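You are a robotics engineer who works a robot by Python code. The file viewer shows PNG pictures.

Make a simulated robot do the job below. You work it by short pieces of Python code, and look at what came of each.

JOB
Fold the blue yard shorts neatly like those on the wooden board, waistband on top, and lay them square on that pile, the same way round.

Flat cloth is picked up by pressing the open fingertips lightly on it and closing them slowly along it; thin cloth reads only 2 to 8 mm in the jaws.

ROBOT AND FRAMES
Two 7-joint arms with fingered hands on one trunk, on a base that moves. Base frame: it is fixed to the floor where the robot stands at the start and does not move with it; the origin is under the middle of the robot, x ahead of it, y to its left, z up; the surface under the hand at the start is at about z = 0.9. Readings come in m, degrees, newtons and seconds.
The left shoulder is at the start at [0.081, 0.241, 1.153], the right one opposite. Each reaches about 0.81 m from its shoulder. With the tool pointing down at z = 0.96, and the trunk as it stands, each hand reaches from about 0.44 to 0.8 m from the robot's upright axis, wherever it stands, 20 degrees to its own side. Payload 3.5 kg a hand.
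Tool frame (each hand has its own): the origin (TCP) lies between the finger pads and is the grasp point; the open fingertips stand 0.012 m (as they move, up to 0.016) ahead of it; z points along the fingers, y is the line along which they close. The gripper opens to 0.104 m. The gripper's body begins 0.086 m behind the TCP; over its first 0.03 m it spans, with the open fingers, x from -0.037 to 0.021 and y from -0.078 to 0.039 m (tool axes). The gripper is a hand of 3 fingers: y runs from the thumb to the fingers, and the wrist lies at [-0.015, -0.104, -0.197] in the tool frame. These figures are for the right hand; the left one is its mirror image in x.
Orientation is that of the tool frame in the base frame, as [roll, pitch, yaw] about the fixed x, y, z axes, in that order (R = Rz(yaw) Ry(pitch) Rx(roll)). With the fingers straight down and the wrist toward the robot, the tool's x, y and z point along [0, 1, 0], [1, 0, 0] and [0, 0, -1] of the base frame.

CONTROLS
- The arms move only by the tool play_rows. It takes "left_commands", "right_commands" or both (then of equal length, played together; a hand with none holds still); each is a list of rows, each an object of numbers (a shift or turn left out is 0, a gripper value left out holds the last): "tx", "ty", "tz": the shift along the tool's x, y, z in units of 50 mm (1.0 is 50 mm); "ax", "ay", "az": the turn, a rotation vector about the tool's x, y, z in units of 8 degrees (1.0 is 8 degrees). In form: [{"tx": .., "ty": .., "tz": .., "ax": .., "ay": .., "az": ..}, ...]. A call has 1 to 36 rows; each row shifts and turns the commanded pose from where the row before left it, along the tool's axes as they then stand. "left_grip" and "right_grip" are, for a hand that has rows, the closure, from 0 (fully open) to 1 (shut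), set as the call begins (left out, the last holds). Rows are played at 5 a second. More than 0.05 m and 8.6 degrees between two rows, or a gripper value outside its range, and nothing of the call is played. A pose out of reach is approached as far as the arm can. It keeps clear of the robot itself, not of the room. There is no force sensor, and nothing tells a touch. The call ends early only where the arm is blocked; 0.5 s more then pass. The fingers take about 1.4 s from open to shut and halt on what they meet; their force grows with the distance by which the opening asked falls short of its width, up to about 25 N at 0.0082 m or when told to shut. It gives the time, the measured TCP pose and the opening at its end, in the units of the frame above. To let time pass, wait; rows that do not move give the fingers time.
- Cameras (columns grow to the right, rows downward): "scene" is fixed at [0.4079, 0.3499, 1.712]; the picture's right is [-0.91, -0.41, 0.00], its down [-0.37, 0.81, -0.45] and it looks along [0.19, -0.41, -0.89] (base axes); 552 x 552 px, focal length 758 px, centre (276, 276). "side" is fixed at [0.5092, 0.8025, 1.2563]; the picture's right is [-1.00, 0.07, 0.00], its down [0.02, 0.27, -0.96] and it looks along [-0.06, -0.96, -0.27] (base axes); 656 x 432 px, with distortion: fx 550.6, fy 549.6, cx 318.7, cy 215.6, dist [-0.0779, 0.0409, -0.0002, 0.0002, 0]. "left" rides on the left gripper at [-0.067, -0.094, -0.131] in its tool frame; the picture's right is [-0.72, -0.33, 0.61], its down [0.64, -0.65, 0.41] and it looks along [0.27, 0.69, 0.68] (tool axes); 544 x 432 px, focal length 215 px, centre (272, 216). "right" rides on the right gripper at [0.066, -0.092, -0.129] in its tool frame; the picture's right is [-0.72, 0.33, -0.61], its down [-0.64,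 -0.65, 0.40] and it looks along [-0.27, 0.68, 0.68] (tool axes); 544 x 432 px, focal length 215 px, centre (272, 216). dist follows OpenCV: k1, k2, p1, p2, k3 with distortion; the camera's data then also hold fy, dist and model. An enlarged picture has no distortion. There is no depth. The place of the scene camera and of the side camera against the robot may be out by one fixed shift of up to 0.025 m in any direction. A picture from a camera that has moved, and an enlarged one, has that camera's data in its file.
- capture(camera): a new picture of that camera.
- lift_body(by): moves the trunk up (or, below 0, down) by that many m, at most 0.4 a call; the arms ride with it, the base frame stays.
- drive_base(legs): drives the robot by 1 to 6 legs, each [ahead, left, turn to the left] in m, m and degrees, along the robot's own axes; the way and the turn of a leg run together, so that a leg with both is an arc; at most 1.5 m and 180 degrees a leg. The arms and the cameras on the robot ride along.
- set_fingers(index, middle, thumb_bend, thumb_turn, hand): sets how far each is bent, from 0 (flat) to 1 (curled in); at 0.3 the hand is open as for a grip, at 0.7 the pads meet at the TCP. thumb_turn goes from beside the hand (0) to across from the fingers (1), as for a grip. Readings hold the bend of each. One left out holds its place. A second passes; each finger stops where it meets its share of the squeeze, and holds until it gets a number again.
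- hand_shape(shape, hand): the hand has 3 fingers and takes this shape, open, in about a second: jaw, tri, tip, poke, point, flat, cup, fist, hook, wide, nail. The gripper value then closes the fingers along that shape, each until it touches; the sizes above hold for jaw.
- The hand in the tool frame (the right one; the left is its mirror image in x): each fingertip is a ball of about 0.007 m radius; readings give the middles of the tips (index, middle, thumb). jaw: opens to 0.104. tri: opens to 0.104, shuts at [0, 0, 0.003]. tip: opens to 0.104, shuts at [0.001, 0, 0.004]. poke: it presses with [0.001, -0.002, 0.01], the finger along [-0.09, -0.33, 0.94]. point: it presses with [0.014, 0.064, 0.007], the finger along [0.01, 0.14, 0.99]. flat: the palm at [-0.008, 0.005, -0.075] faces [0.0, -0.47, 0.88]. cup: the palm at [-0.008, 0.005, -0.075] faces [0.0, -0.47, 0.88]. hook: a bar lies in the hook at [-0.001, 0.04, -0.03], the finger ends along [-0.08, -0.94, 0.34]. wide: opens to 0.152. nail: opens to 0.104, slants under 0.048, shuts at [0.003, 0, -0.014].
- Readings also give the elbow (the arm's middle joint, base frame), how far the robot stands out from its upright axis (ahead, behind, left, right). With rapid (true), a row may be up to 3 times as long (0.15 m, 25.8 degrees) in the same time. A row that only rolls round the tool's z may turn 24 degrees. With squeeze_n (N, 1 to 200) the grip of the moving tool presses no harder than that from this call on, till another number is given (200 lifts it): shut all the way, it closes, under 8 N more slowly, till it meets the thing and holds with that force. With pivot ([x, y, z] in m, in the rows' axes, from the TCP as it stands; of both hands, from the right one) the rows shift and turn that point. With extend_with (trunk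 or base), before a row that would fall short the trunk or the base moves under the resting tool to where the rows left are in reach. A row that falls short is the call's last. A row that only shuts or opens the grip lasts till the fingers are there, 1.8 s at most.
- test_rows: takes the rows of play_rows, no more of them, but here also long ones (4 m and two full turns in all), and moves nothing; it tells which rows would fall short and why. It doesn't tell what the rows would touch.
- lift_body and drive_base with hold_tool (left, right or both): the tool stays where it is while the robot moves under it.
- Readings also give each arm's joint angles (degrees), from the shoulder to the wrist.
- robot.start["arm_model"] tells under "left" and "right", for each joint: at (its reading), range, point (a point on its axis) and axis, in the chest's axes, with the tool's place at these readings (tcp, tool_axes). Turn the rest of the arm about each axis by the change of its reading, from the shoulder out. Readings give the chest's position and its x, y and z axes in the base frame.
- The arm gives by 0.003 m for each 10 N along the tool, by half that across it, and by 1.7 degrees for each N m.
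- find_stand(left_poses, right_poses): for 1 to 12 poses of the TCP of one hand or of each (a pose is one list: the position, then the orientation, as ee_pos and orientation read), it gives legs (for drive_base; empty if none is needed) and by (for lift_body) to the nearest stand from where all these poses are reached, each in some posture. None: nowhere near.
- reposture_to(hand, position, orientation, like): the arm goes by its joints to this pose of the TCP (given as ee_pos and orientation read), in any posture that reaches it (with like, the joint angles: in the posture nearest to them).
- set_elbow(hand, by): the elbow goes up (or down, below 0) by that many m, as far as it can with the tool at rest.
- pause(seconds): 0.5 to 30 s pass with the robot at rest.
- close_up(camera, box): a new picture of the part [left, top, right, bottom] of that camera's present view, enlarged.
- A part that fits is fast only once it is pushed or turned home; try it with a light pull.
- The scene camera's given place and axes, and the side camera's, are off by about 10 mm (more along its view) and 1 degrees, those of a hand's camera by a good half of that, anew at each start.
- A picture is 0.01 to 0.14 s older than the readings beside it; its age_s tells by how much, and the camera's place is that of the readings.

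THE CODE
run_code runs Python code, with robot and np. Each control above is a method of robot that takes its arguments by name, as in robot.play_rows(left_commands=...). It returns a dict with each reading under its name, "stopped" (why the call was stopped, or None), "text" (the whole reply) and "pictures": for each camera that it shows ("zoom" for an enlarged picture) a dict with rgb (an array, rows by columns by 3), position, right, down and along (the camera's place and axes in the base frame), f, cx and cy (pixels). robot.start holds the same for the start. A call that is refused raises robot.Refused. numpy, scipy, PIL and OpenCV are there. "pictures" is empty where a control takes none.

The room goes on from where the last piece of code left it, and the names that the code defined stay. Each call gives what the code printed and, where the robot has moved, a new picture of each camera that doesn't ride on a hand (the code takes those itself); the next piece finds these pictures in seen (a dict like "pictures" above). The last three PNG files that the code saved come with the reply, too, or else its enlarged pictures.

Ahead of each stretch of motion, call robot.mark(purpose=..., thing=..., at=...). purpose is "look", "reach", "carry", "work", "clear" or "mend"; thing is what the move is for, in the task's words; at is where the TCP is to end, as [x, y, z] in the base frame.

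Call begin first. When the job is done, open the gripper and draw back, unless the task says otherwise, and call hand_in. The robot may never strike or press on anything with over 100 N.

Request:
begin()

```text
The code runs in /workdir/runs/start0.
time: 0.0
left_ee_pos: [0.3646, 0.3387, 1.156]
left_orientation: [-179.8, 0.0, 90.0]
left_width: 0.1037
left_shape: jaw
left_bend: [0.3, 0.3, 0.3, 0.97]
left_fingertips: [[-0.0062, 0.0584, 0.0028], [0.011, 0.0579, 0.0039], [-0.0001, -0.0594, 0.0024]]
left_joint angles: [80.7, 72.3, -14.5, 131.3, 92.4, -115.1, 49.3]
left_elbow: [0.183, 0.526, 1.147]
right_ee_pos: [0.5111, -0.0322, 1.2238]
right_orientation: [180.0, 0.0, 90.0]
right_width: 0.1035
right_shape: jaw
right_bend: [0.3, 0.3, 0.3, 0.97]
right_fingertips: [[0.006, 0.0579, 0.0037], [-0.0104, 0.0587, 0.0044], [0.0005, -0.0584, 0.002]]
right_joint angles: [125.3, 14.0, -70.4, 85.9, -102.8, 105.6, -111.8]
right_elbow: [0.347, -0.287, 1.29]
trunk travel left (down, up): [-0.25, 0.504]
robot x, y, heading: [-0.0014, -0.0013, 0.2]
stands out: [0.59, 0.24, 0.6, 0.36]
chest position: [0.0615, -0.0, 1.156]
chest axes: [[0.9853, 0.0, -0.1709], [0.0, 1.0, 0.0], [0.1709, 0.0, 0.9853]]
at 0 s; pictures: scene, side
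```

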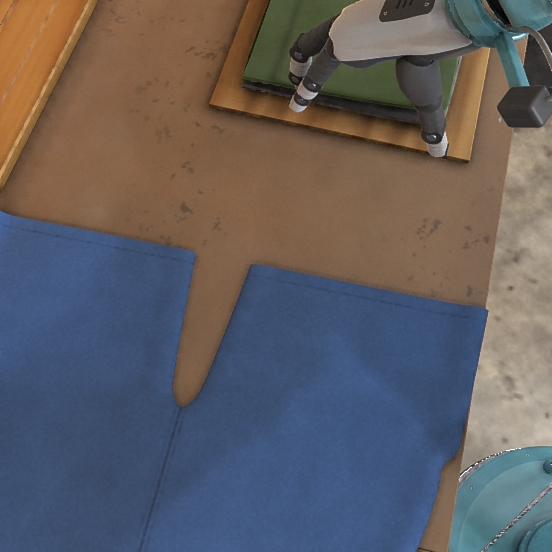

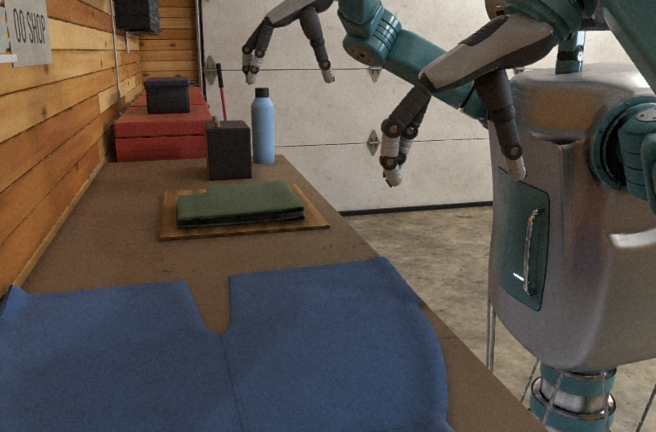

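```python
from PIL import Image
import json
print(robot.start.keys())
P={}
for c in ['scene','side','left','right']:
    r=robot.capture(camera=c)
    p=r['pictures'][c]
    P[c]=p
    print(c,{k:v for k,v in p.items() if k!='rgb'})
for c in ['left','right']:
    Image.fromarray(P[c]['rgb']).resize((1088,864),Image.LANCZOS).save(f'{c}0.png')
print(robot.start['arm_model'])
```

```text
dict_keys(['stopped', 'text', 'time', 'left_ee_pos', 'left_orientation', 'left_width', 'left_shape', 'left_bend', 'left_fingertips', 'left_joint angles', 'left_elbow', 'right_ee_pos', 'right_orientation', 'right_width', 'right_shape', 'right_bend', 'right_fingertips', 'right_joint angles', 'right_elbow', 'trunk travel left (down, up)', 'robot x, y, heading', 'stands out', 'chest position', 'chest axes', 'pictures', 'arm_model'])
scene {'position': array([0.4079, 0.3499, 1.712 ]), 'right': array([-0.9109, -0.4126,  0.    ]), 'down': array([-0.3684,  0.8134, -0.4501]), 'along': array([ 0.1857, -0.41  , -0.893 ]), 'f': 758.3, 'cx': 276.0, 'cy': 276.0, 'age_s': 0.124}
side {'position': array([0.5092, 0.8025, 1.2563]), 'right': array([-0.9977,  0.0672,  0.    ]), 'down': array([ 0.0185,  0.2743, -0.9615]), 'along': array([-0.0646, -0.9593, -0.2749]), 'f': 550.6, 'cx': 318.7, 'cy': 215.6, 'fy': 549.6, 'dist': array([-0.0779,  0.0409, -0.0002,  0.0002,  0.    ]), 'model': 'radial', 'age_s': 0.103}
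left {'position': array([0.2711, 0.2712, 1.2878]), 'right': array([-0.3283, -0.7195, -0.6121]), 'down': array([-0.6518,  0.6416, -0.4044]), 'along': array([ 0.6836,  0.2662, -0.6795]), 'f': 215.1, 'cx': 272.0, 'cy': 216.0, 'age_s': 0.103}
right {'position': array([0.4196, 0.0337, 1.3531]), 'right': array([ 0.3256, -0.7191,  0.6138]), 'down': array([-0.6533, -0.6404, -0.4037]), 'along': array([ 0.6835, -0.2696, -0.6784]), 'f': 215.1, 'cx': 272.0, 'cy': 216.0, 'age_s': 0.103}
{'left': {'at': [80.71, 72.33, -14.53, 131.3, 92.4, -115.11, 49.29], 'range': [[-66.0, 170.0], [-23.0, 147.0], [-147.0, 147.0], [2.0, 144.0], [-164.0, 164.0], [-115.0, 115.0], [-172.0, 172.0]], 'point': [[0.02, 0.1735, 0.0], [0.02, 0.2405, 0.0], [0.0471, 0.3267, -0.0044], [0.1216, 0.5257, 0.0116], [0.1442, 0.4837, 0.0921], [0.1625, 0.3538, 0.2286], [0.2025, 0.3538, 0.1909]], 'axis': [[0.0, -1.0, 0.0], [0.1614, 0.0, 0.9869], [-0.2995, -0.9528, 0.049], [0.8698, -0.2938, -0.3965], [-0.0969, 0.6861, -0.7211], [-0.5199, -0.6527, -0.5511], [-0.7273, -0.0001, 0.6863]], 'slides': [False, False, False, False, False, False, False], 'tcp': [0.2986, 0.3387, 0.0517], 'tool_axes': [[-0.0005, 1.0, -0.0004], [0.9858, 0.0006, 0.1679], [0.1679, -0.0003, -0.9858]]}, 'right': {'at': [125.35, 14.04, -70.4, 85.91, -102.8, 105.58, -111.78], 'range': [[-66.0, 170.0], [-23.0, 147.0], [-147.0, 147.0], [2.0, 144.0], [-164.0, 164.0], [-115.0, 115.0], [-172.0, 172.0]], 'point': [[0.02, -0.1735, 0.0], [0.02, -0.2405, 0.0], [0.0916, -0.2625, 0.0508], [0.2584, -0.2875, 0.1809], [0.2855, -0.2166, 0.2358], [0.2947, -0.0473, 0.32], [0.3348, -0.0473, 0.2824]], 'axis': [[0.0, -1.0, 0.0], [0.5786, 0.0, -0.8156], [0.7913, -0.2427, 0.5613], [-0.6114, -0.3254, 0.7213], [0.0488, 0.8943, 0.4449], [-0.6347, 0.3717, -0.6775], [0.7298, 0.0, -0.6837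]], 'slides': [False, False, False, False, False, False, False], 'tcp': [0.4314, -0.0322, 0.1436], 'tool_axes': [[0.0005, 1.0, 0.0005], [0.9852, -0.0006, 0.1714], [0.1714, 0.0004, -0.9852]]}}
at 0 s; pictures: left0.png, right0.png
```

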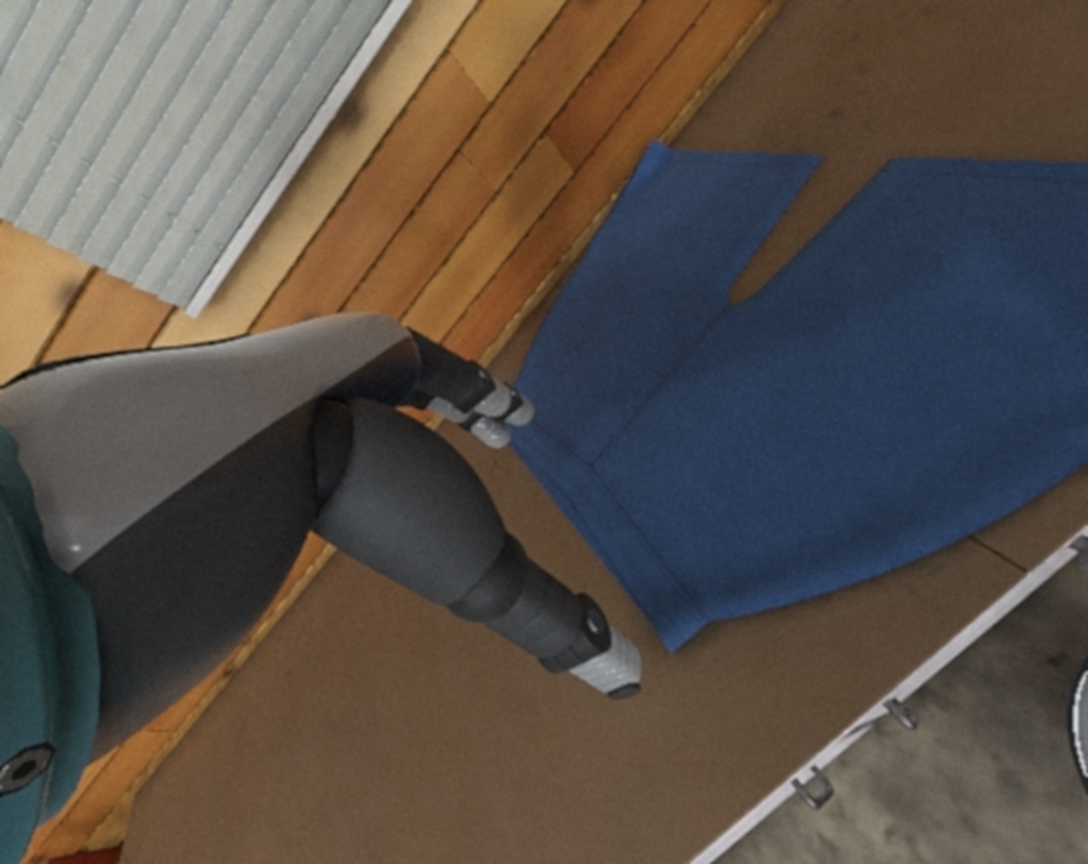

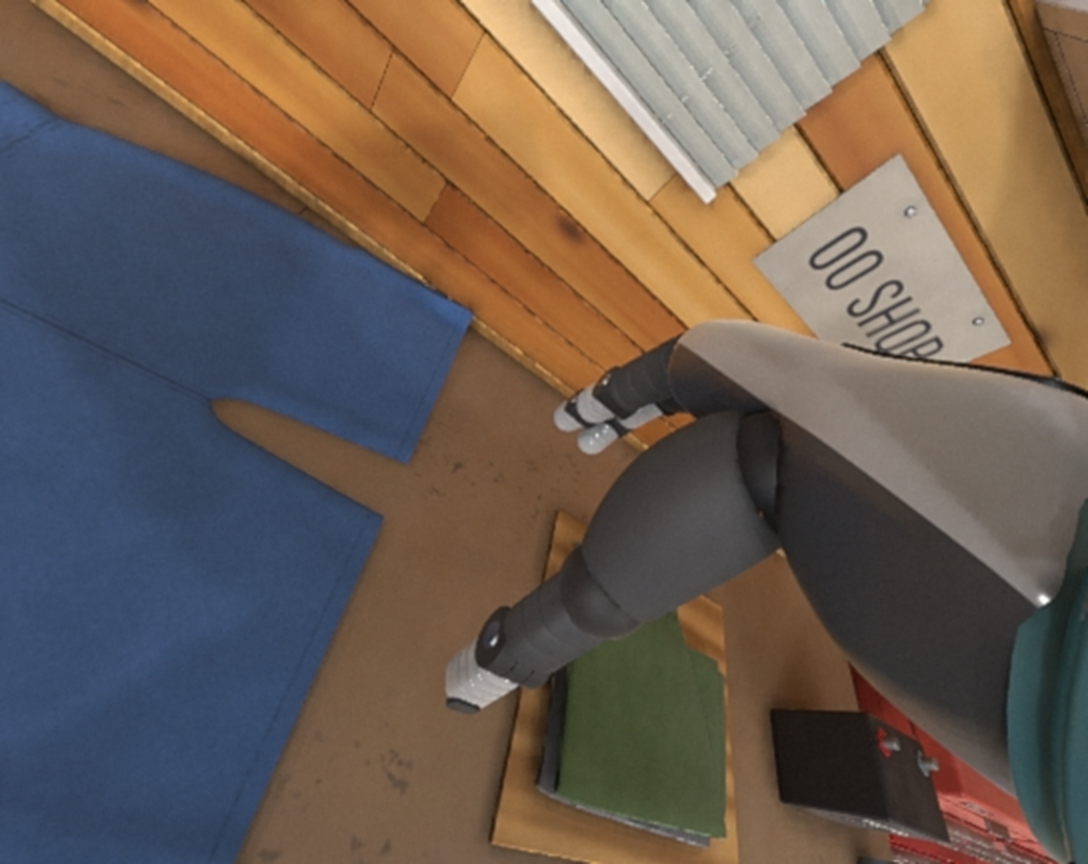

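```python
Z={}
Z['s']=robot.close_up(camera='side',box=[150,160,340,260])['pictures']['zoom']
Z['r']=robot.close_up(camera='right',box=[230,240,400,432])['pictures']['zoom']
Z['c']=robot.close_up(camera='scene',box=[200,0,500,180])['pictures']['zoom']
for k,p in Z.items(): print(k,p['rgb'].shape,{a:b for a,b in p.items() if a!='rgb'})
```

```text
s (437, 656, 3) {'position': array([0.5092, 0.8025, 1.2563]), 'right': array([-0.9977,  0.0672,  0.    ]), 'down': array([ 0.0185,  0.2743, -0.9615]), 'along': array([-0.0646, -0.9593, -0.2749]), 'f': 1887.5, 'cx': 583.0, 'cy': 237.9, 'age_s': 0.103}
r (432, 544, 3) {'position': array([0.4196, 0.0337, 1.3531]), 'right': array([ 0.3256, -0.7191,  0.6138]), 'down': array([-0.6533, -0.6404, -0.4037]), 'along': array([ 0.6835, -0.2696, -0.6784]), 'f': 483.9, 'cx': 175.2, 'cy': -54.0, 'age_s': 0.103}
c (552, 552, 3) {'position': array([0.4079, 0.3499, 1.712 ]), 'right': array([-0.9109, -0.4126,  0.    ]), 'down': array([-0.3684,  0.8134, -0.4501]), 'along': array([ 0.1857, -0.41  , -0.893 ]), 'f': 1395.3, 'cx': 139.8, 'cy': 507.8, 'age_s': 0.124}
at 0 s; pictures: 006_zoom.png, 007_zoom.png, 008_zoom.png
```

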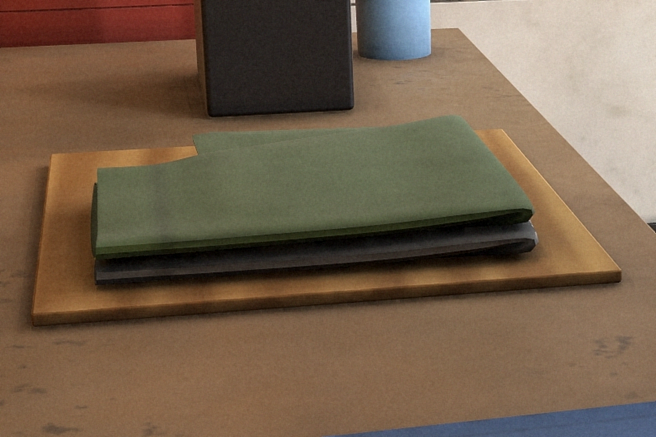

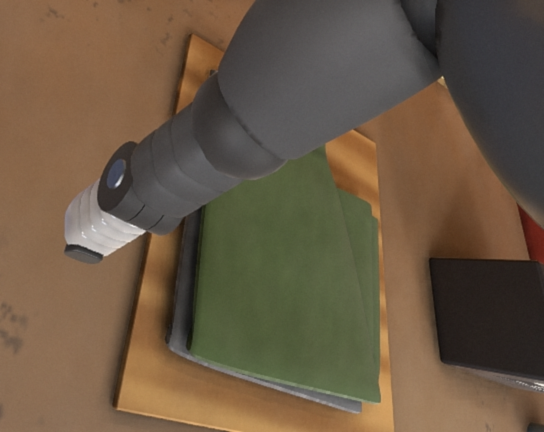

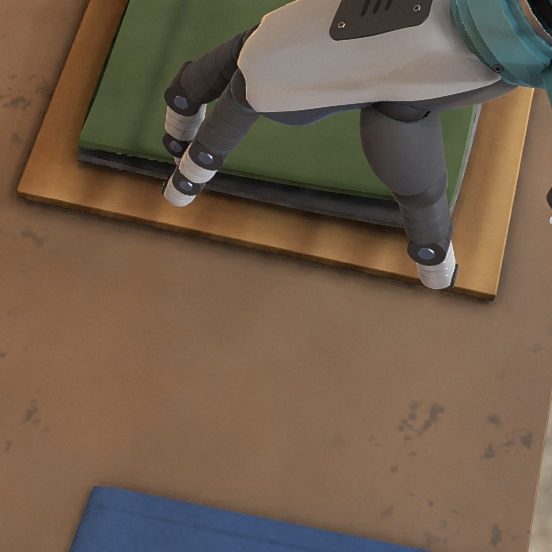

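```python
import cv2
from PIL import ImageDraw
def proj(p,X):
    X=np.asarray(X,float); d=X-p['position']
    z=d@p['along']; x=d@p['right']/z; y=d@p['down']/z
    if 'dist' in p and p['dist'] is not None:
        k1,k2,p1,p2,k3=p['dist']; r2=x*x+y*y
        s=1+k1*r2+k2*r2**2+k3*r2**3
        x,y=x*s+2*p1*x*y+p2*(r2+2*x*x), y*s+p1*(r2+2*y*y)+2*p2*x*y
    u=p['f']*x+p['cx']; v=p.get('fy',p['f'])*y+p['cy']
    u=np.where(z>0.01,u,-1e4)
    return np.stack([u,v],-1)
def ray(p,u,v):
    x=(u-p['cx'])/p['f']; y=(v-p['cy'])/p.get('fy',p['f'])
    if 'dist' in p and p['dist'] is not None:
        K=np.eye(3)
        x,y=cv2.undistortPoints(np.array([[[x,y]]],float),K,np.array(p['dist']))[0,0]
    d=p['along']+x*p['right']+y*p['down']
    return d/np.linalg.norm(d)
def hit(p,u,v,z=0.9):
    d=ray(p,u,v); return p['position']+d*(z-p['position'][2])/d[2]
def tri(obs):
    A=np.zeros((3,3));b=np.zeros(3)
    for p,u,v in obs:
        d=ray(p,u,v);M=np.eye(3)-np.outer(d,d);A+=M;b+=M@p['position']
    X=np.linalg.solve(A,b)
    return X,[float(np.linalg.norm(np.cross(X-p['position'],ray(p,u,v)))) for p,u,v in obs]
def ortho(p,z=0.9,xr=(0.2,1.0),yr=(-0.5,0.75),s=900,grid=0.1,name=None,gain=1.0):
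    H=int((xr[1]-xr[0])*s);W=int((yr[1]-yr[0])*s)
    xs=xr[1]-(np.arange(H)+.5)/s; ys=yr[1]-(np.arange(W)+.5)/s
    X=np.stack(list(np.meshgrid(xs,ys,indexing='ij'))+[np.full((H,W),z)],-1)
    uv=proj(p,X).astype(np.float32)
    im=cv2.remap(p['rgb'],uv[...,0]-.5,uv[...,1]-.5,cv2.INTER_CUBIC)
    im=np.clip(im*gain,0,255).astype(np.uint8)
    I=Image.fromarray(im)
    if grid:
        D=ImageDraw.Draw(I,'RGBA')
        for x in np.arange(np.ceil(xr[0]/grid-1e-6)*grid,xr[1]+1e-6,grid):
            r=(xr[1]-x)*s;D.line([0,r,W,r],fill=(255,255,255,70));D.text((2,r-11),f'{x:.2f}',fill=(255,255,0,255))
        for y in np.arange(np.ceil(yr[0]/grid-1e-6)*grid,yr[1]+1e-6,grid):
            c=(yr[1]-y)*s;D.line([c,0,c,H],fill=(255,255,255,70));D.text((c+2,2),f'{y:.2f}',fill=(255,255,0,255))
    if name:I.save(name)
    return I
ortho(P['left'],name='o_left.png',gain=1.4);ortho(P['right'],name='o_right.png',gain=1.2);ortho(P['scene'],name='o_scene.png')
```

```text
at 0 s; pictures: o_left.png, o_right.png, o_scene.png
```

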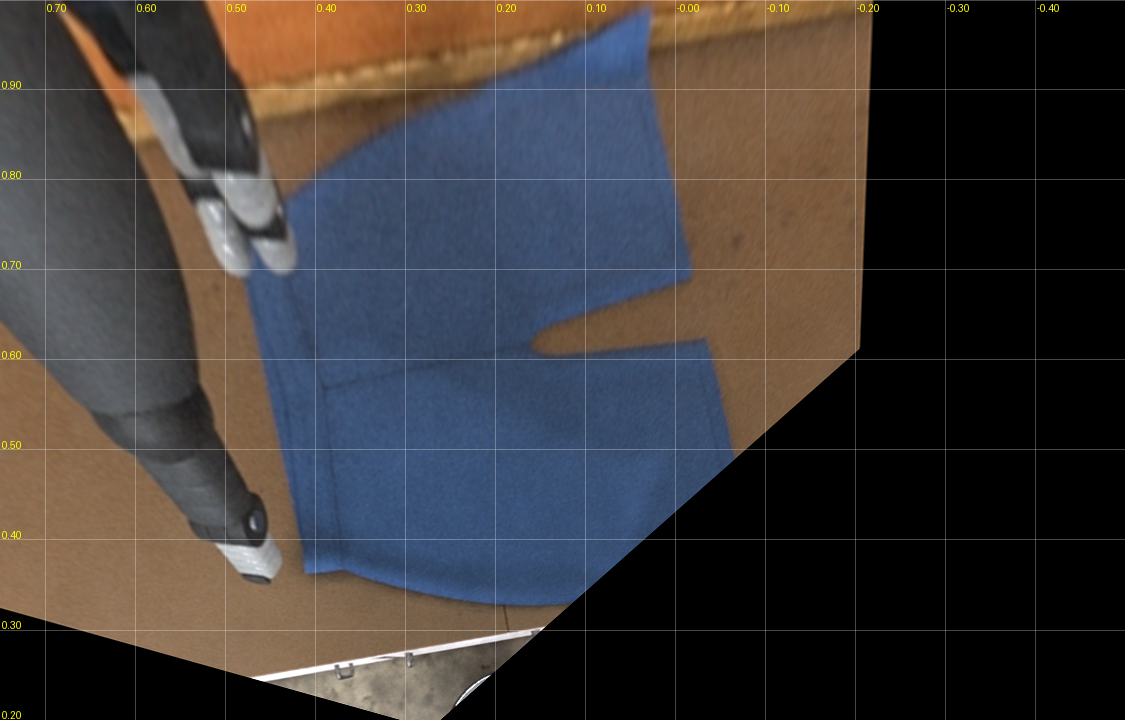

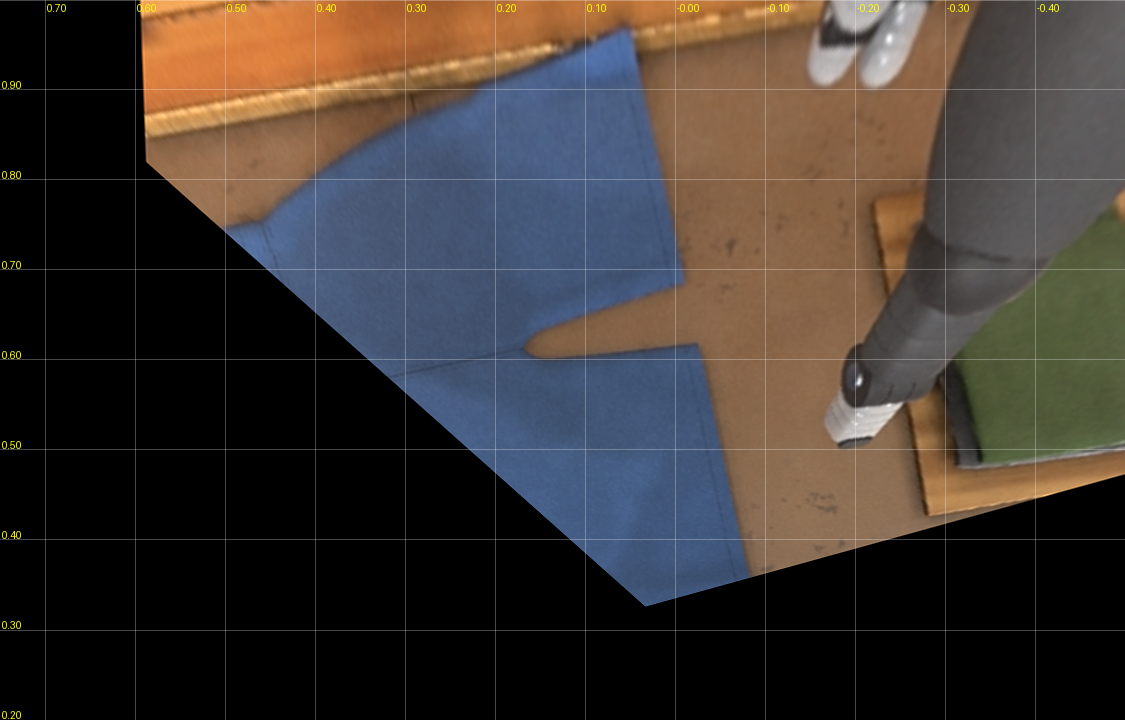

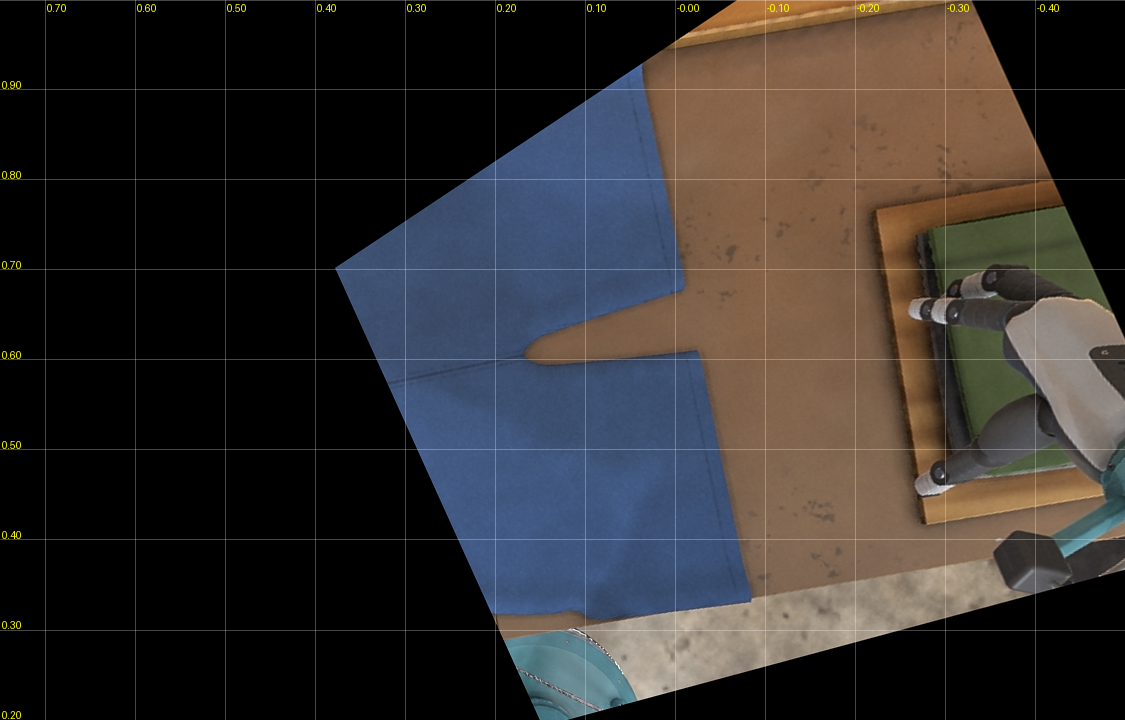

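```python
Z['s1']=robot.close_up(camera='side',box=[160,175,250,235])['pictures']['zoom']
Z['s2']=robot.close_up(camera='side',box=[235,172,325,232])['pictures']['zoom']
Z['r1']=robot.close_up(camera='right',box=[280,290,380,370])['pictures']['zoom']
for k in ['s1','s2','r1']:
    a=Z[k]['rgb'].astype(float)
    a=255*(a/255)**0.7
    Image.fromarray(a.astype(np.uint8)).resize((int(a.shape[1]*1.6),int(a.shape[0]*1.6)),Image.LANCZOS).save(k+'.png')
```

```text
at 0 s; pictures: s1.png, s2.png, r1.png
```

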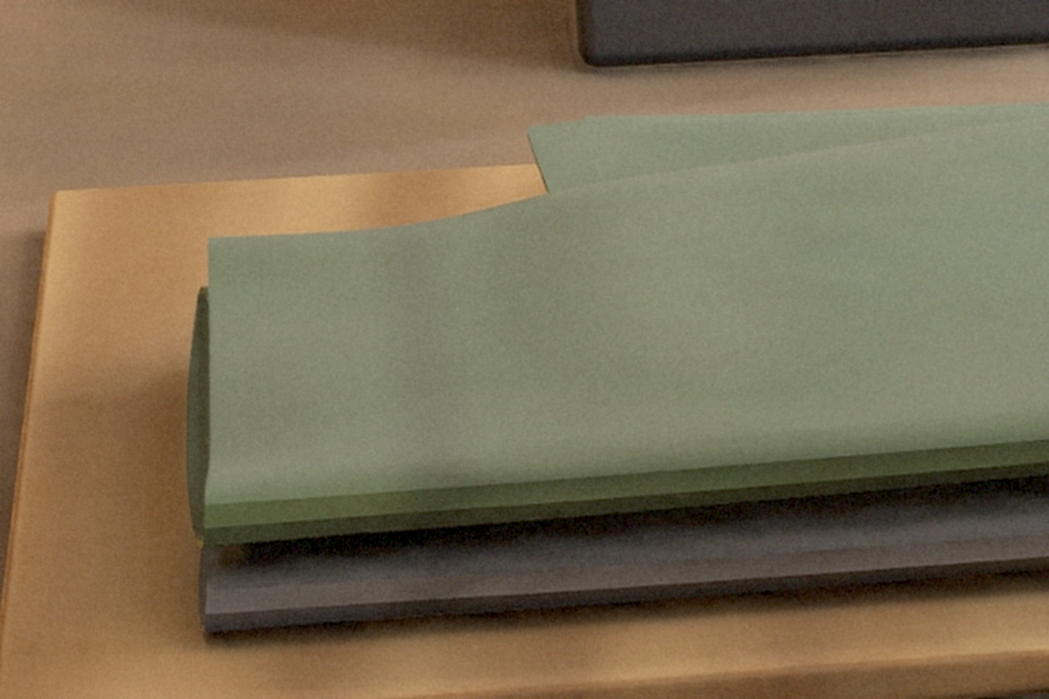

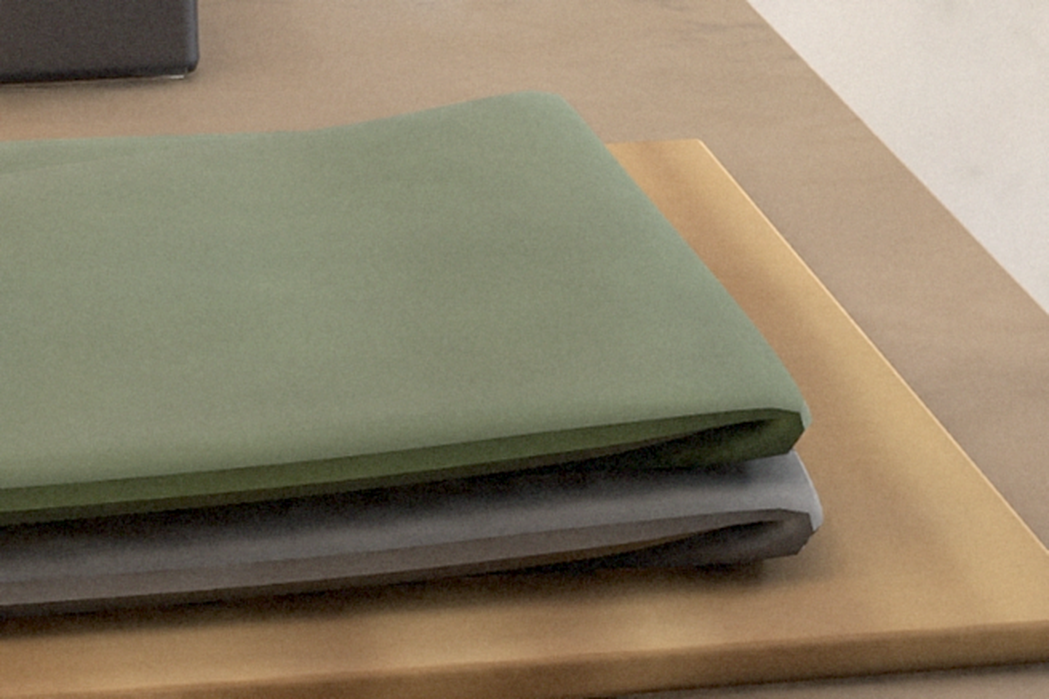

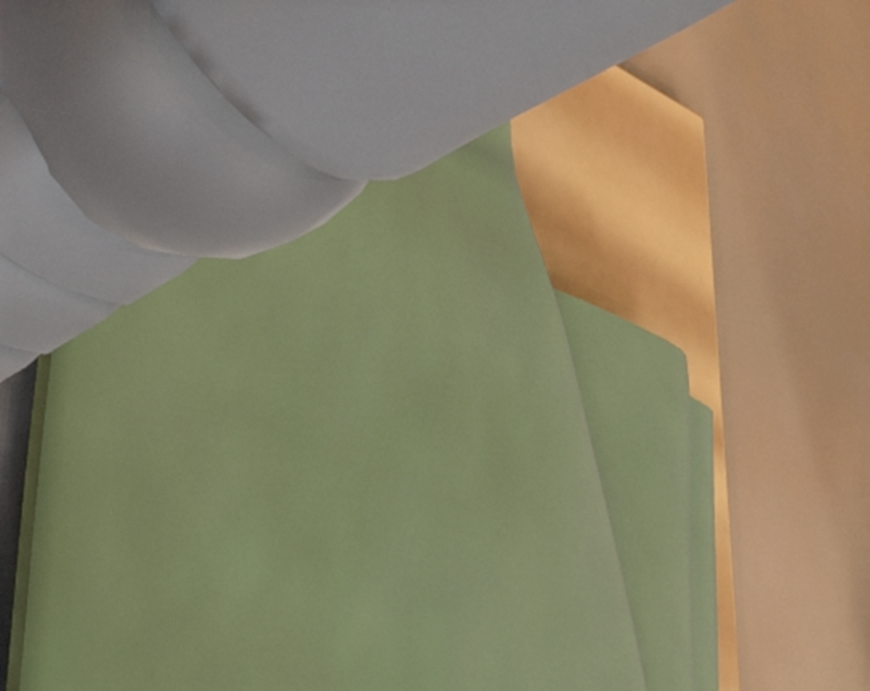

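```python
def z2(k,u,v,s=1.6): return (Z[k],u/s,v/s)
print('leg corner a',tri([z2('s1',529,127),z2('r1',685,352)]))
print('leg corner b',tri([z2('s1',585,116),z2('r1',712,408)]))
print('board far right',tri([z2('s1',55,191),z2('r1',703,119)]))
print('board far left',tri([z2('s',33,314,1),z2('r',191,35,1),z2('c',17,192,1)]))
print('board near left',tri([z2('s',621,270,1),z2('r',117,407,1),z2('c',496,295,1)]))
print('green near right',tri([z2('s',455,116,1),z2('r',380,400,1)]))
print('green near left',tri([z2('s',532,208,1),z2('r',192,350,1)]))
print('green far left',tri([z2('s',97,247,1),z2('c',80,146,1)]))
print('crotch',tri([(P['scene'],182,406),(P['side'],220,334),(P['left'],732/2,304/2),(P['right'],211/2,401/2)]))
print('inner near',tri([(P['scene'],251,264),(P['side'],229,276),(P['left'],890/2,158/2),(P['right'],383/2,518/2)]))
print('inner far',tri([(P['scene'],196,251),(P['side'],186,280),(P['left'],825/2,156/2),(P['right'],408/2,463/2)]))
print('outer near',tri([(P['scene'],488,310),(P['side'],385,257)]))
print('outer far',tri([(P['side'],12,286),(P['left'],655/2,141/2),(P['right'],473/2,314/2)]))
ortho(Z['r'],z=0.945,xr=(0.35,0.85),yr=(-0.65,-0.15),s=1600,grid=0.05,name='a.png')
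ortho(Z['s'],z=0.945,xr=(0.35,0.85),yr=(-0.65,-0.15),s=1600,grid=0.05,name='b.png')
ortho(Z['c'],z=0.945,xr=(0.35,0.85),yr=(-0.65,-0.15),s=1600,grid=0.05,name='c.png')
```

```text
leg corner a (array([ 0.69835941, -0.50929796,  0.96259344]), [0.0027436635604324504, 0.002743663560432281])
leg corner b (array([ 0.6890882 , -0.52684006,  0.9608705 ]), [0.0028268199212984776, 0.0028268199212987547])
board far right (array([ 0.80311342, -0.54375156,  0.94156611]), [0.0013055142033942884, 0.0013055142033940642])
board far left (array([ 0.74835005, -0.20088696,  0.93229098]), [0.004089578624249836, 0.0012911440874647153, 0.0038380429147379393])
board near left (array([ 0.41998463, -0.25629691,  0.93331906]), [0.00449271562588085, 0.008055033404543738, 0.0036948958351461212])
green near right (array([ 0.51564827, -0.52959419,  0.96906077]), [0.004204554000298512, 0.004204554000298451])
green near left (array([ 0.47207989, -0.28891136,  0.96426911]), [0.005928044838074245, 0.005928044838074289])
green far left (array([ 0.71585515, -0.23430579,  0.95976821]), [0.0022202201501102044, 0.0022202201501102504])
crotch (array([0.59898566, 0.16542827, 0.91879284]), [0.005224856020241297, 0.006362830584915758, 0.0009899253859674644, 0.006113142325403788])
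inner near (array([ 0.60285775, -0.01759683,  0.92419309]), [0.003979177944798486, 0.0059728999937305035, 0.0018030550964395757, 0.0054330897836426025])
inner far (array([ 0.6687302 , -0.00541578,  0.92357544]), [0.003792568292150113, 0.005771291949310275, 0.002904009088233761, 0.0051570609955454505])
outer near (array([ 0.33607229, -0.06851323,  0.93095243]), [0.0013124968718546885, 0.001312496871854689])
outer far (array([0.90801067, 0.0512019 , 0.94400638]), [0.0032561397642461034, 0.003843416231351573, 0.0047177852215571445])
at 0 s; pictures: a.png, b.png, c.png
```

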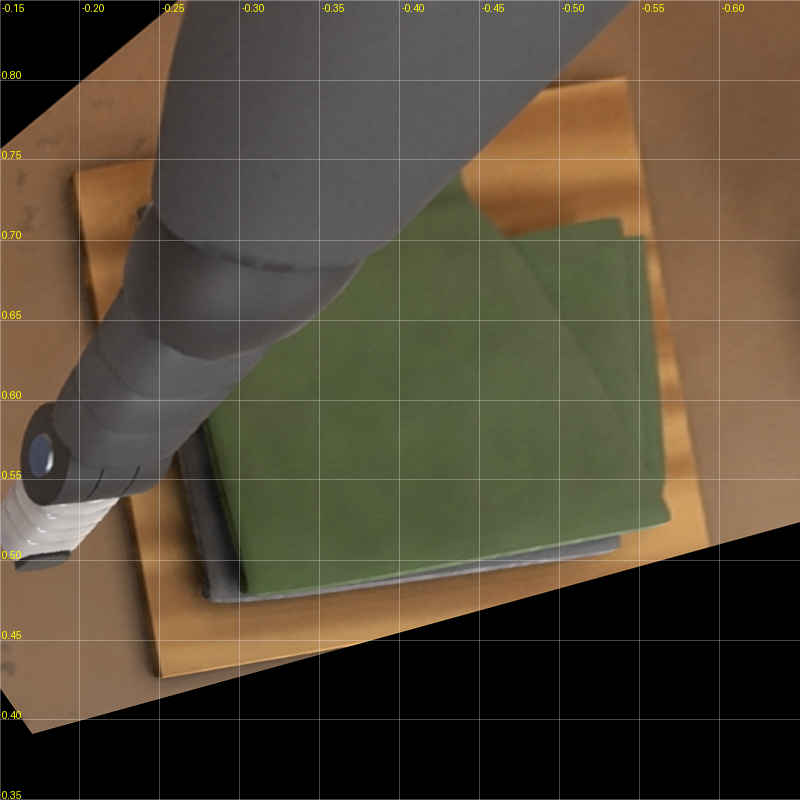

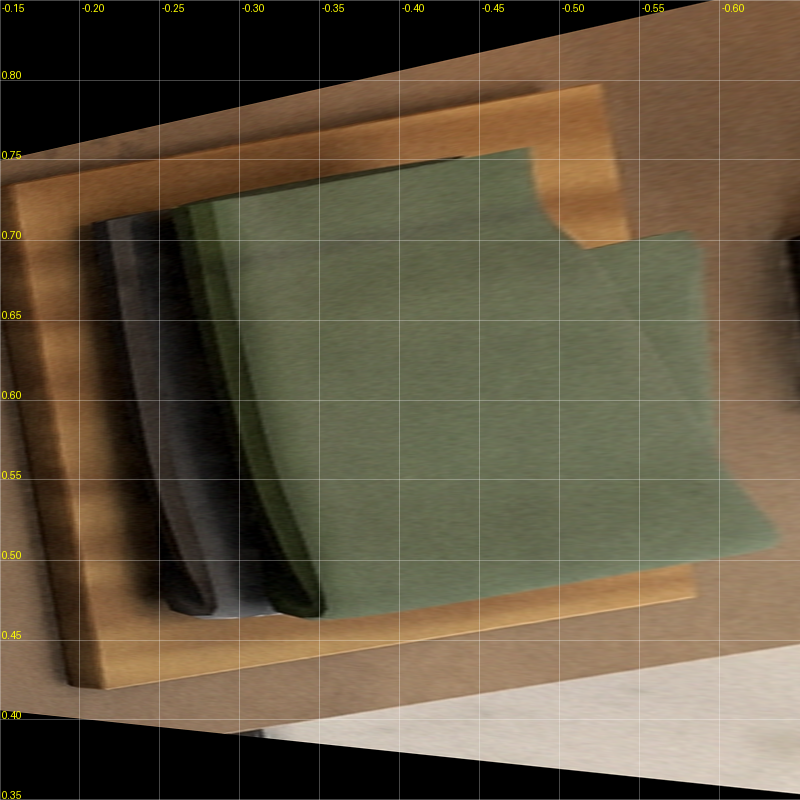

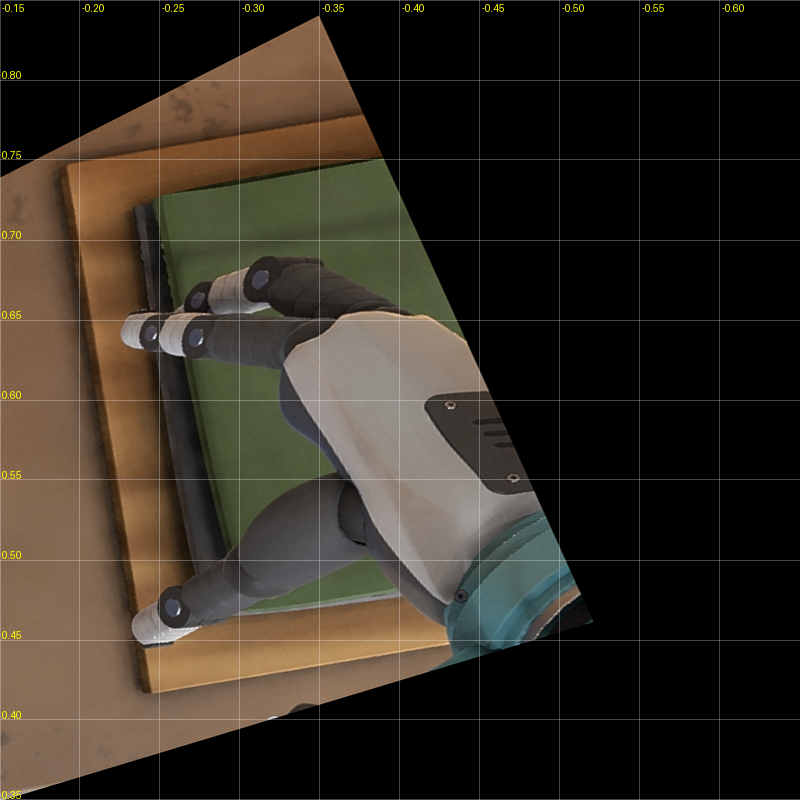

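```python
def cu(cam,box): return robot.close_up(camera=cam,box=[float(b) for b in box])['pictures']['zoom']
def show(p,name,s=1.6,g=0.75):
    a=255*(p['rgb']/255.)**g
    Image.fromarray(a.astype(np.uint8)).resize((int(a.shape[1]*s),int(a.shape[0]*s)),Image.LANCZOS).save(name)
Z['rw']=cu('right',[160,105,270,195]);show(Z['rw'],'a.png')
Z['sw']=cu('side',[0,250,110,323]);show(Z['sw'],'b.png')
Z['sn']=cu('side',[330,240,620,432]);show(Z['sn'],'c.png')
```

```text
at 0 s; pictures: a.png, b.png, c.png
```

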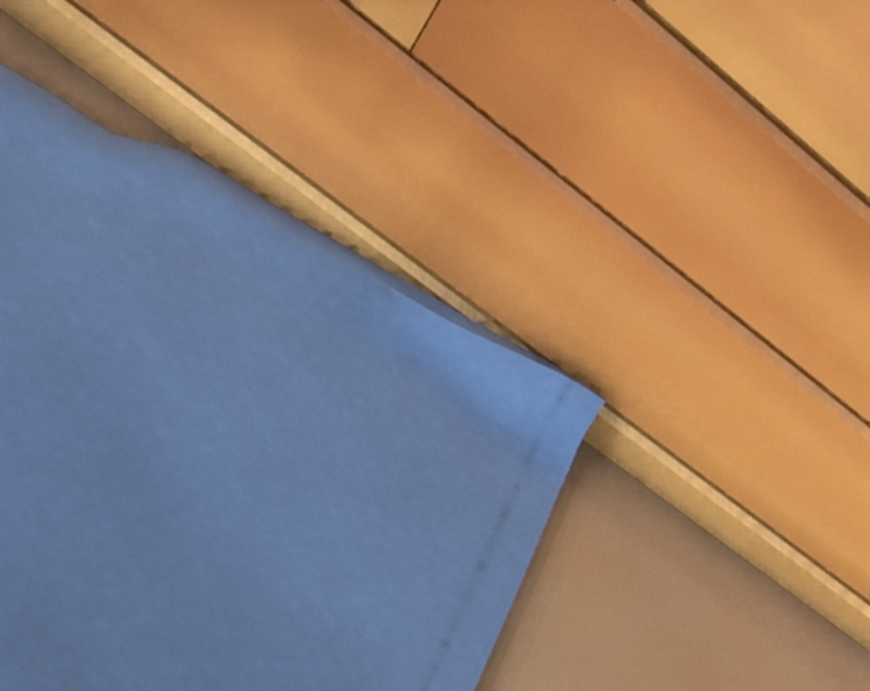

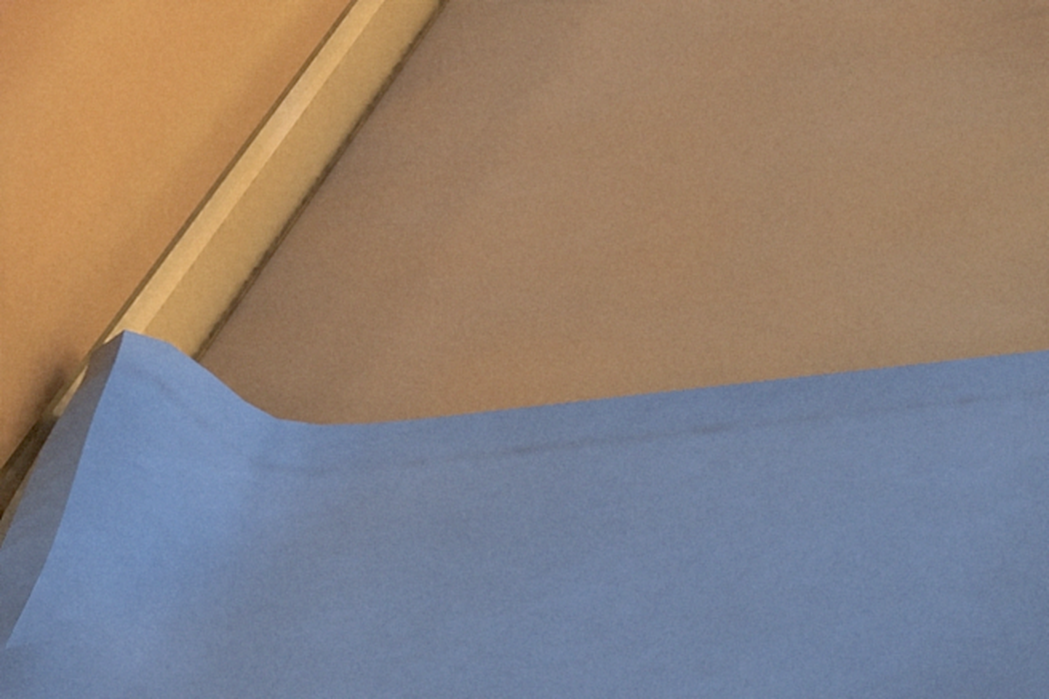

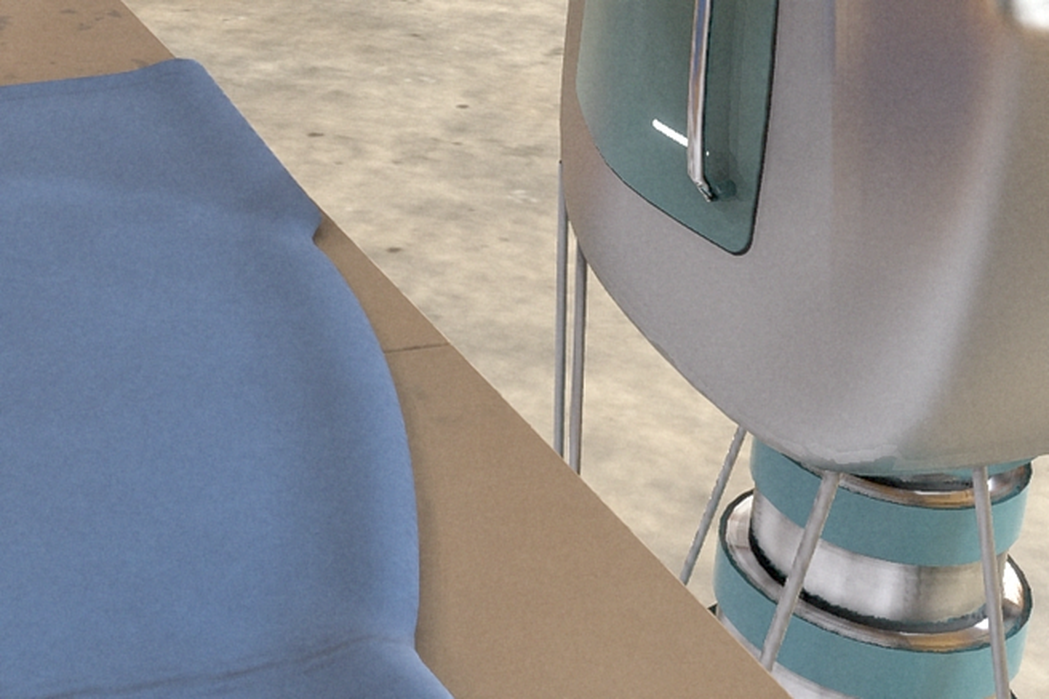

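```python
Z['sc']=cu('side',[160,265,270,345]);show(Z['sc'],'a.png')
Z['lw']=cu('left',[240,180,380,335]);show(Z['lw'],'b.png',s=2,g=0.6)
Z['cn']=cu('scene',[380,280,520,552]);show(Z['cn'],'c.png')
```

```text
at 0 s; pictures: a.png, b.png, c.png
```

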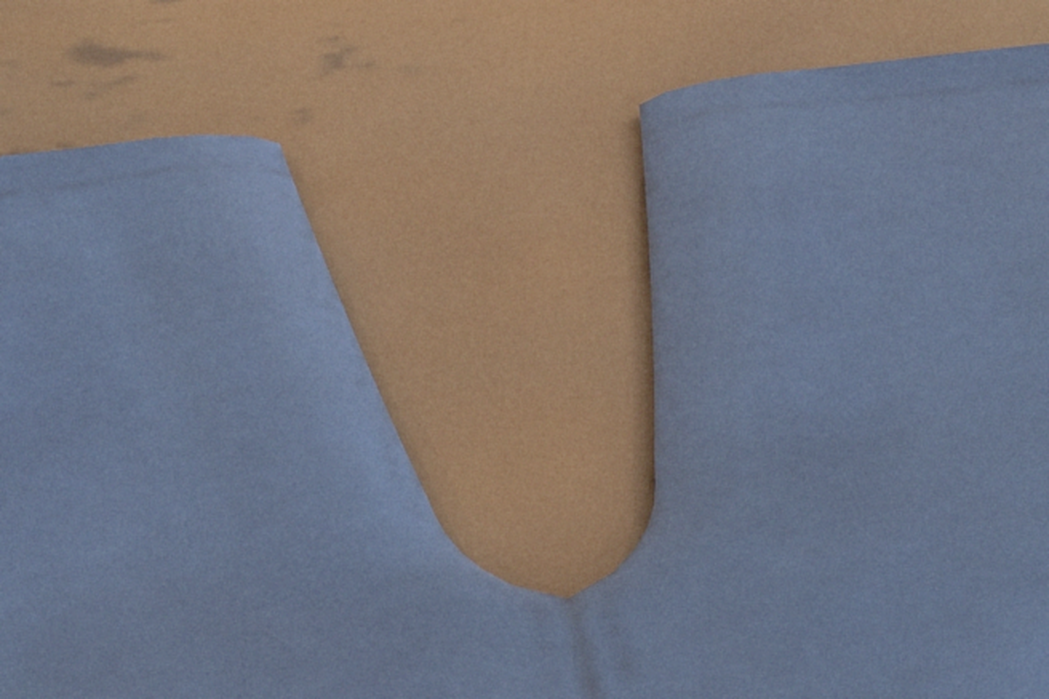

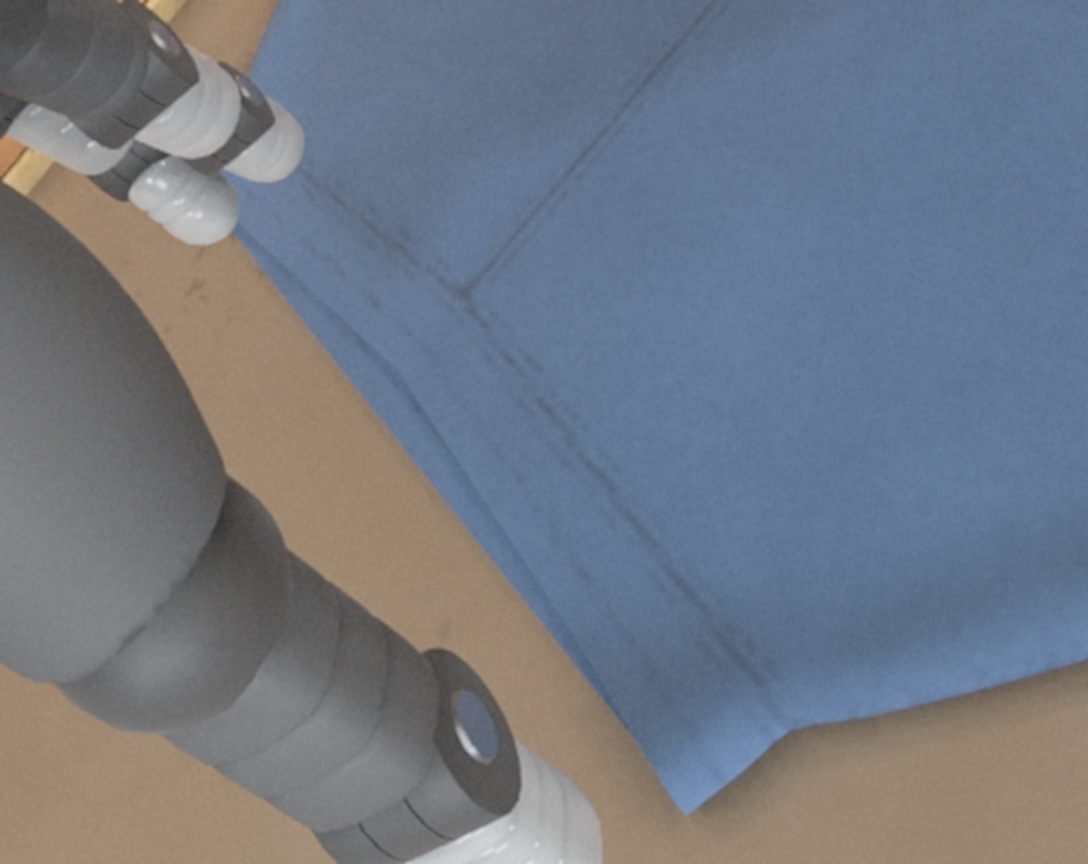

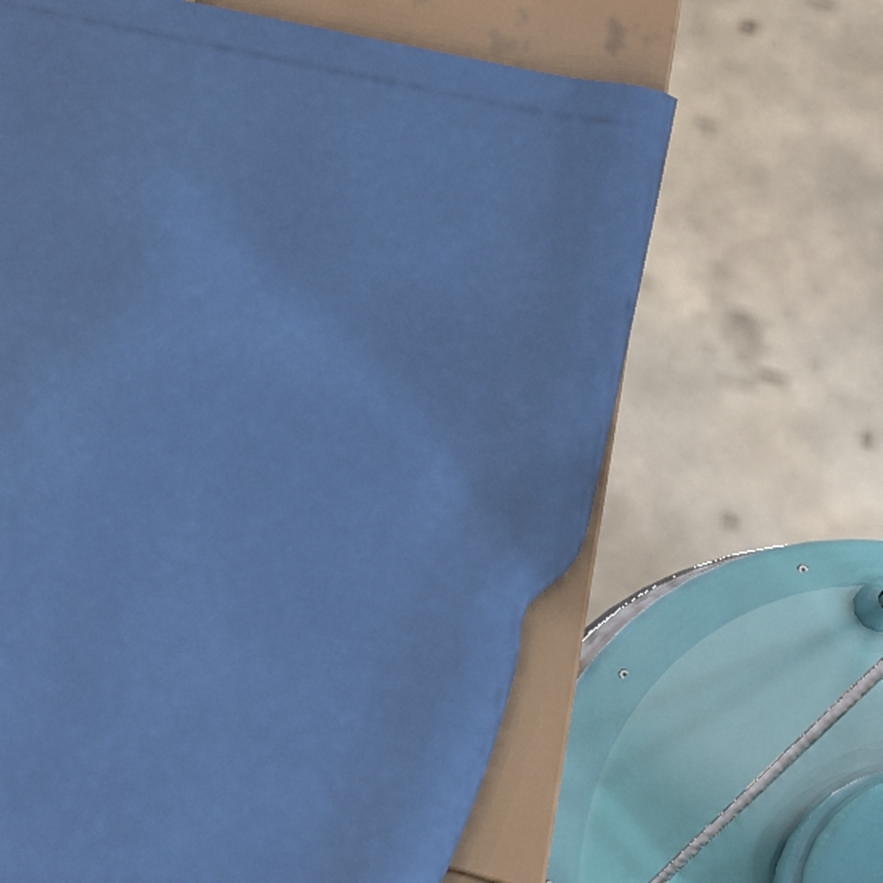

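```python
def mosaic(cam,n=3):
    base=robot.capture(camera=cam)['pictures'][cam]
    H,W=base['rgb'].shape[:2]
    s=n
    out=dict(base); out.pop('dist',None); out.pop('fy',None); out.pop('model',None)
    out['f']=base['f']*s; out['cx']=base['cx']*s; out['cy']=base['cy']*s
    img=np.zeros((H*s,W*s,3),np.uint8); best=np.full((H*s,W*s),-1.0)
    uu,vv=np.meshgrid(np.arange(W*s)+.5,np.arange(H*s)+.5)
    x=(uu-out['cx'])/out['f']; y=(vv-out['cy'])/out['f']
    for i in range(n):
        for j in range(n):
            b=[max(0,W*j/n-4),max(0,H*i/n-4),min(W,W*(j+1)/n+4),min(H,H*(i+1)/n+4)]
            t=cu(cam,[round(q) for q in b])
            u=(x*t['f']+t['cx']).astype(np.float32); v=(y*t['f']+t['cy']).astype(np.float32)
            h,w=t['rgb'].shape[:2]
            m=np.minimum(np.minimum(u,w-u),np.minimum(v,h-v))
            k=(m>best)&(m>0.5)
            r=cv2.remap(t['rgb'],u-.5,v-.5,cv2.INTER_CUBIC)
            img[k]=r[k]; best[k]=m[k]
    out['rgb']=img; out['cam']=cam
    return out
import time
t0=time.time()
M0={c:mosaic(c,3 if c in('left','right') else 2) for c in ['scene','side','left','right']}
print(time.time()-t0)
ortho(M0['left'],z=0.921,xr=(0.2,1.0),yr=(-0.3,0.7),s=1100,name='a.png',gain=1.4)
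ortho(M0['right'],z=0.921,xr=(0.2,1.0),yr=(-0.3,0.7),s=1100,name='b.png',gain=1.2)
ortho(M0['side'],z=0.921,xr=(0.2,1.0),yr=(-0.3,0.7),s=1100,name='c.png',gain=1.4)
```

```text
20.23172378540039
at 0 s; pictures: a.png, b.png, c.png
```

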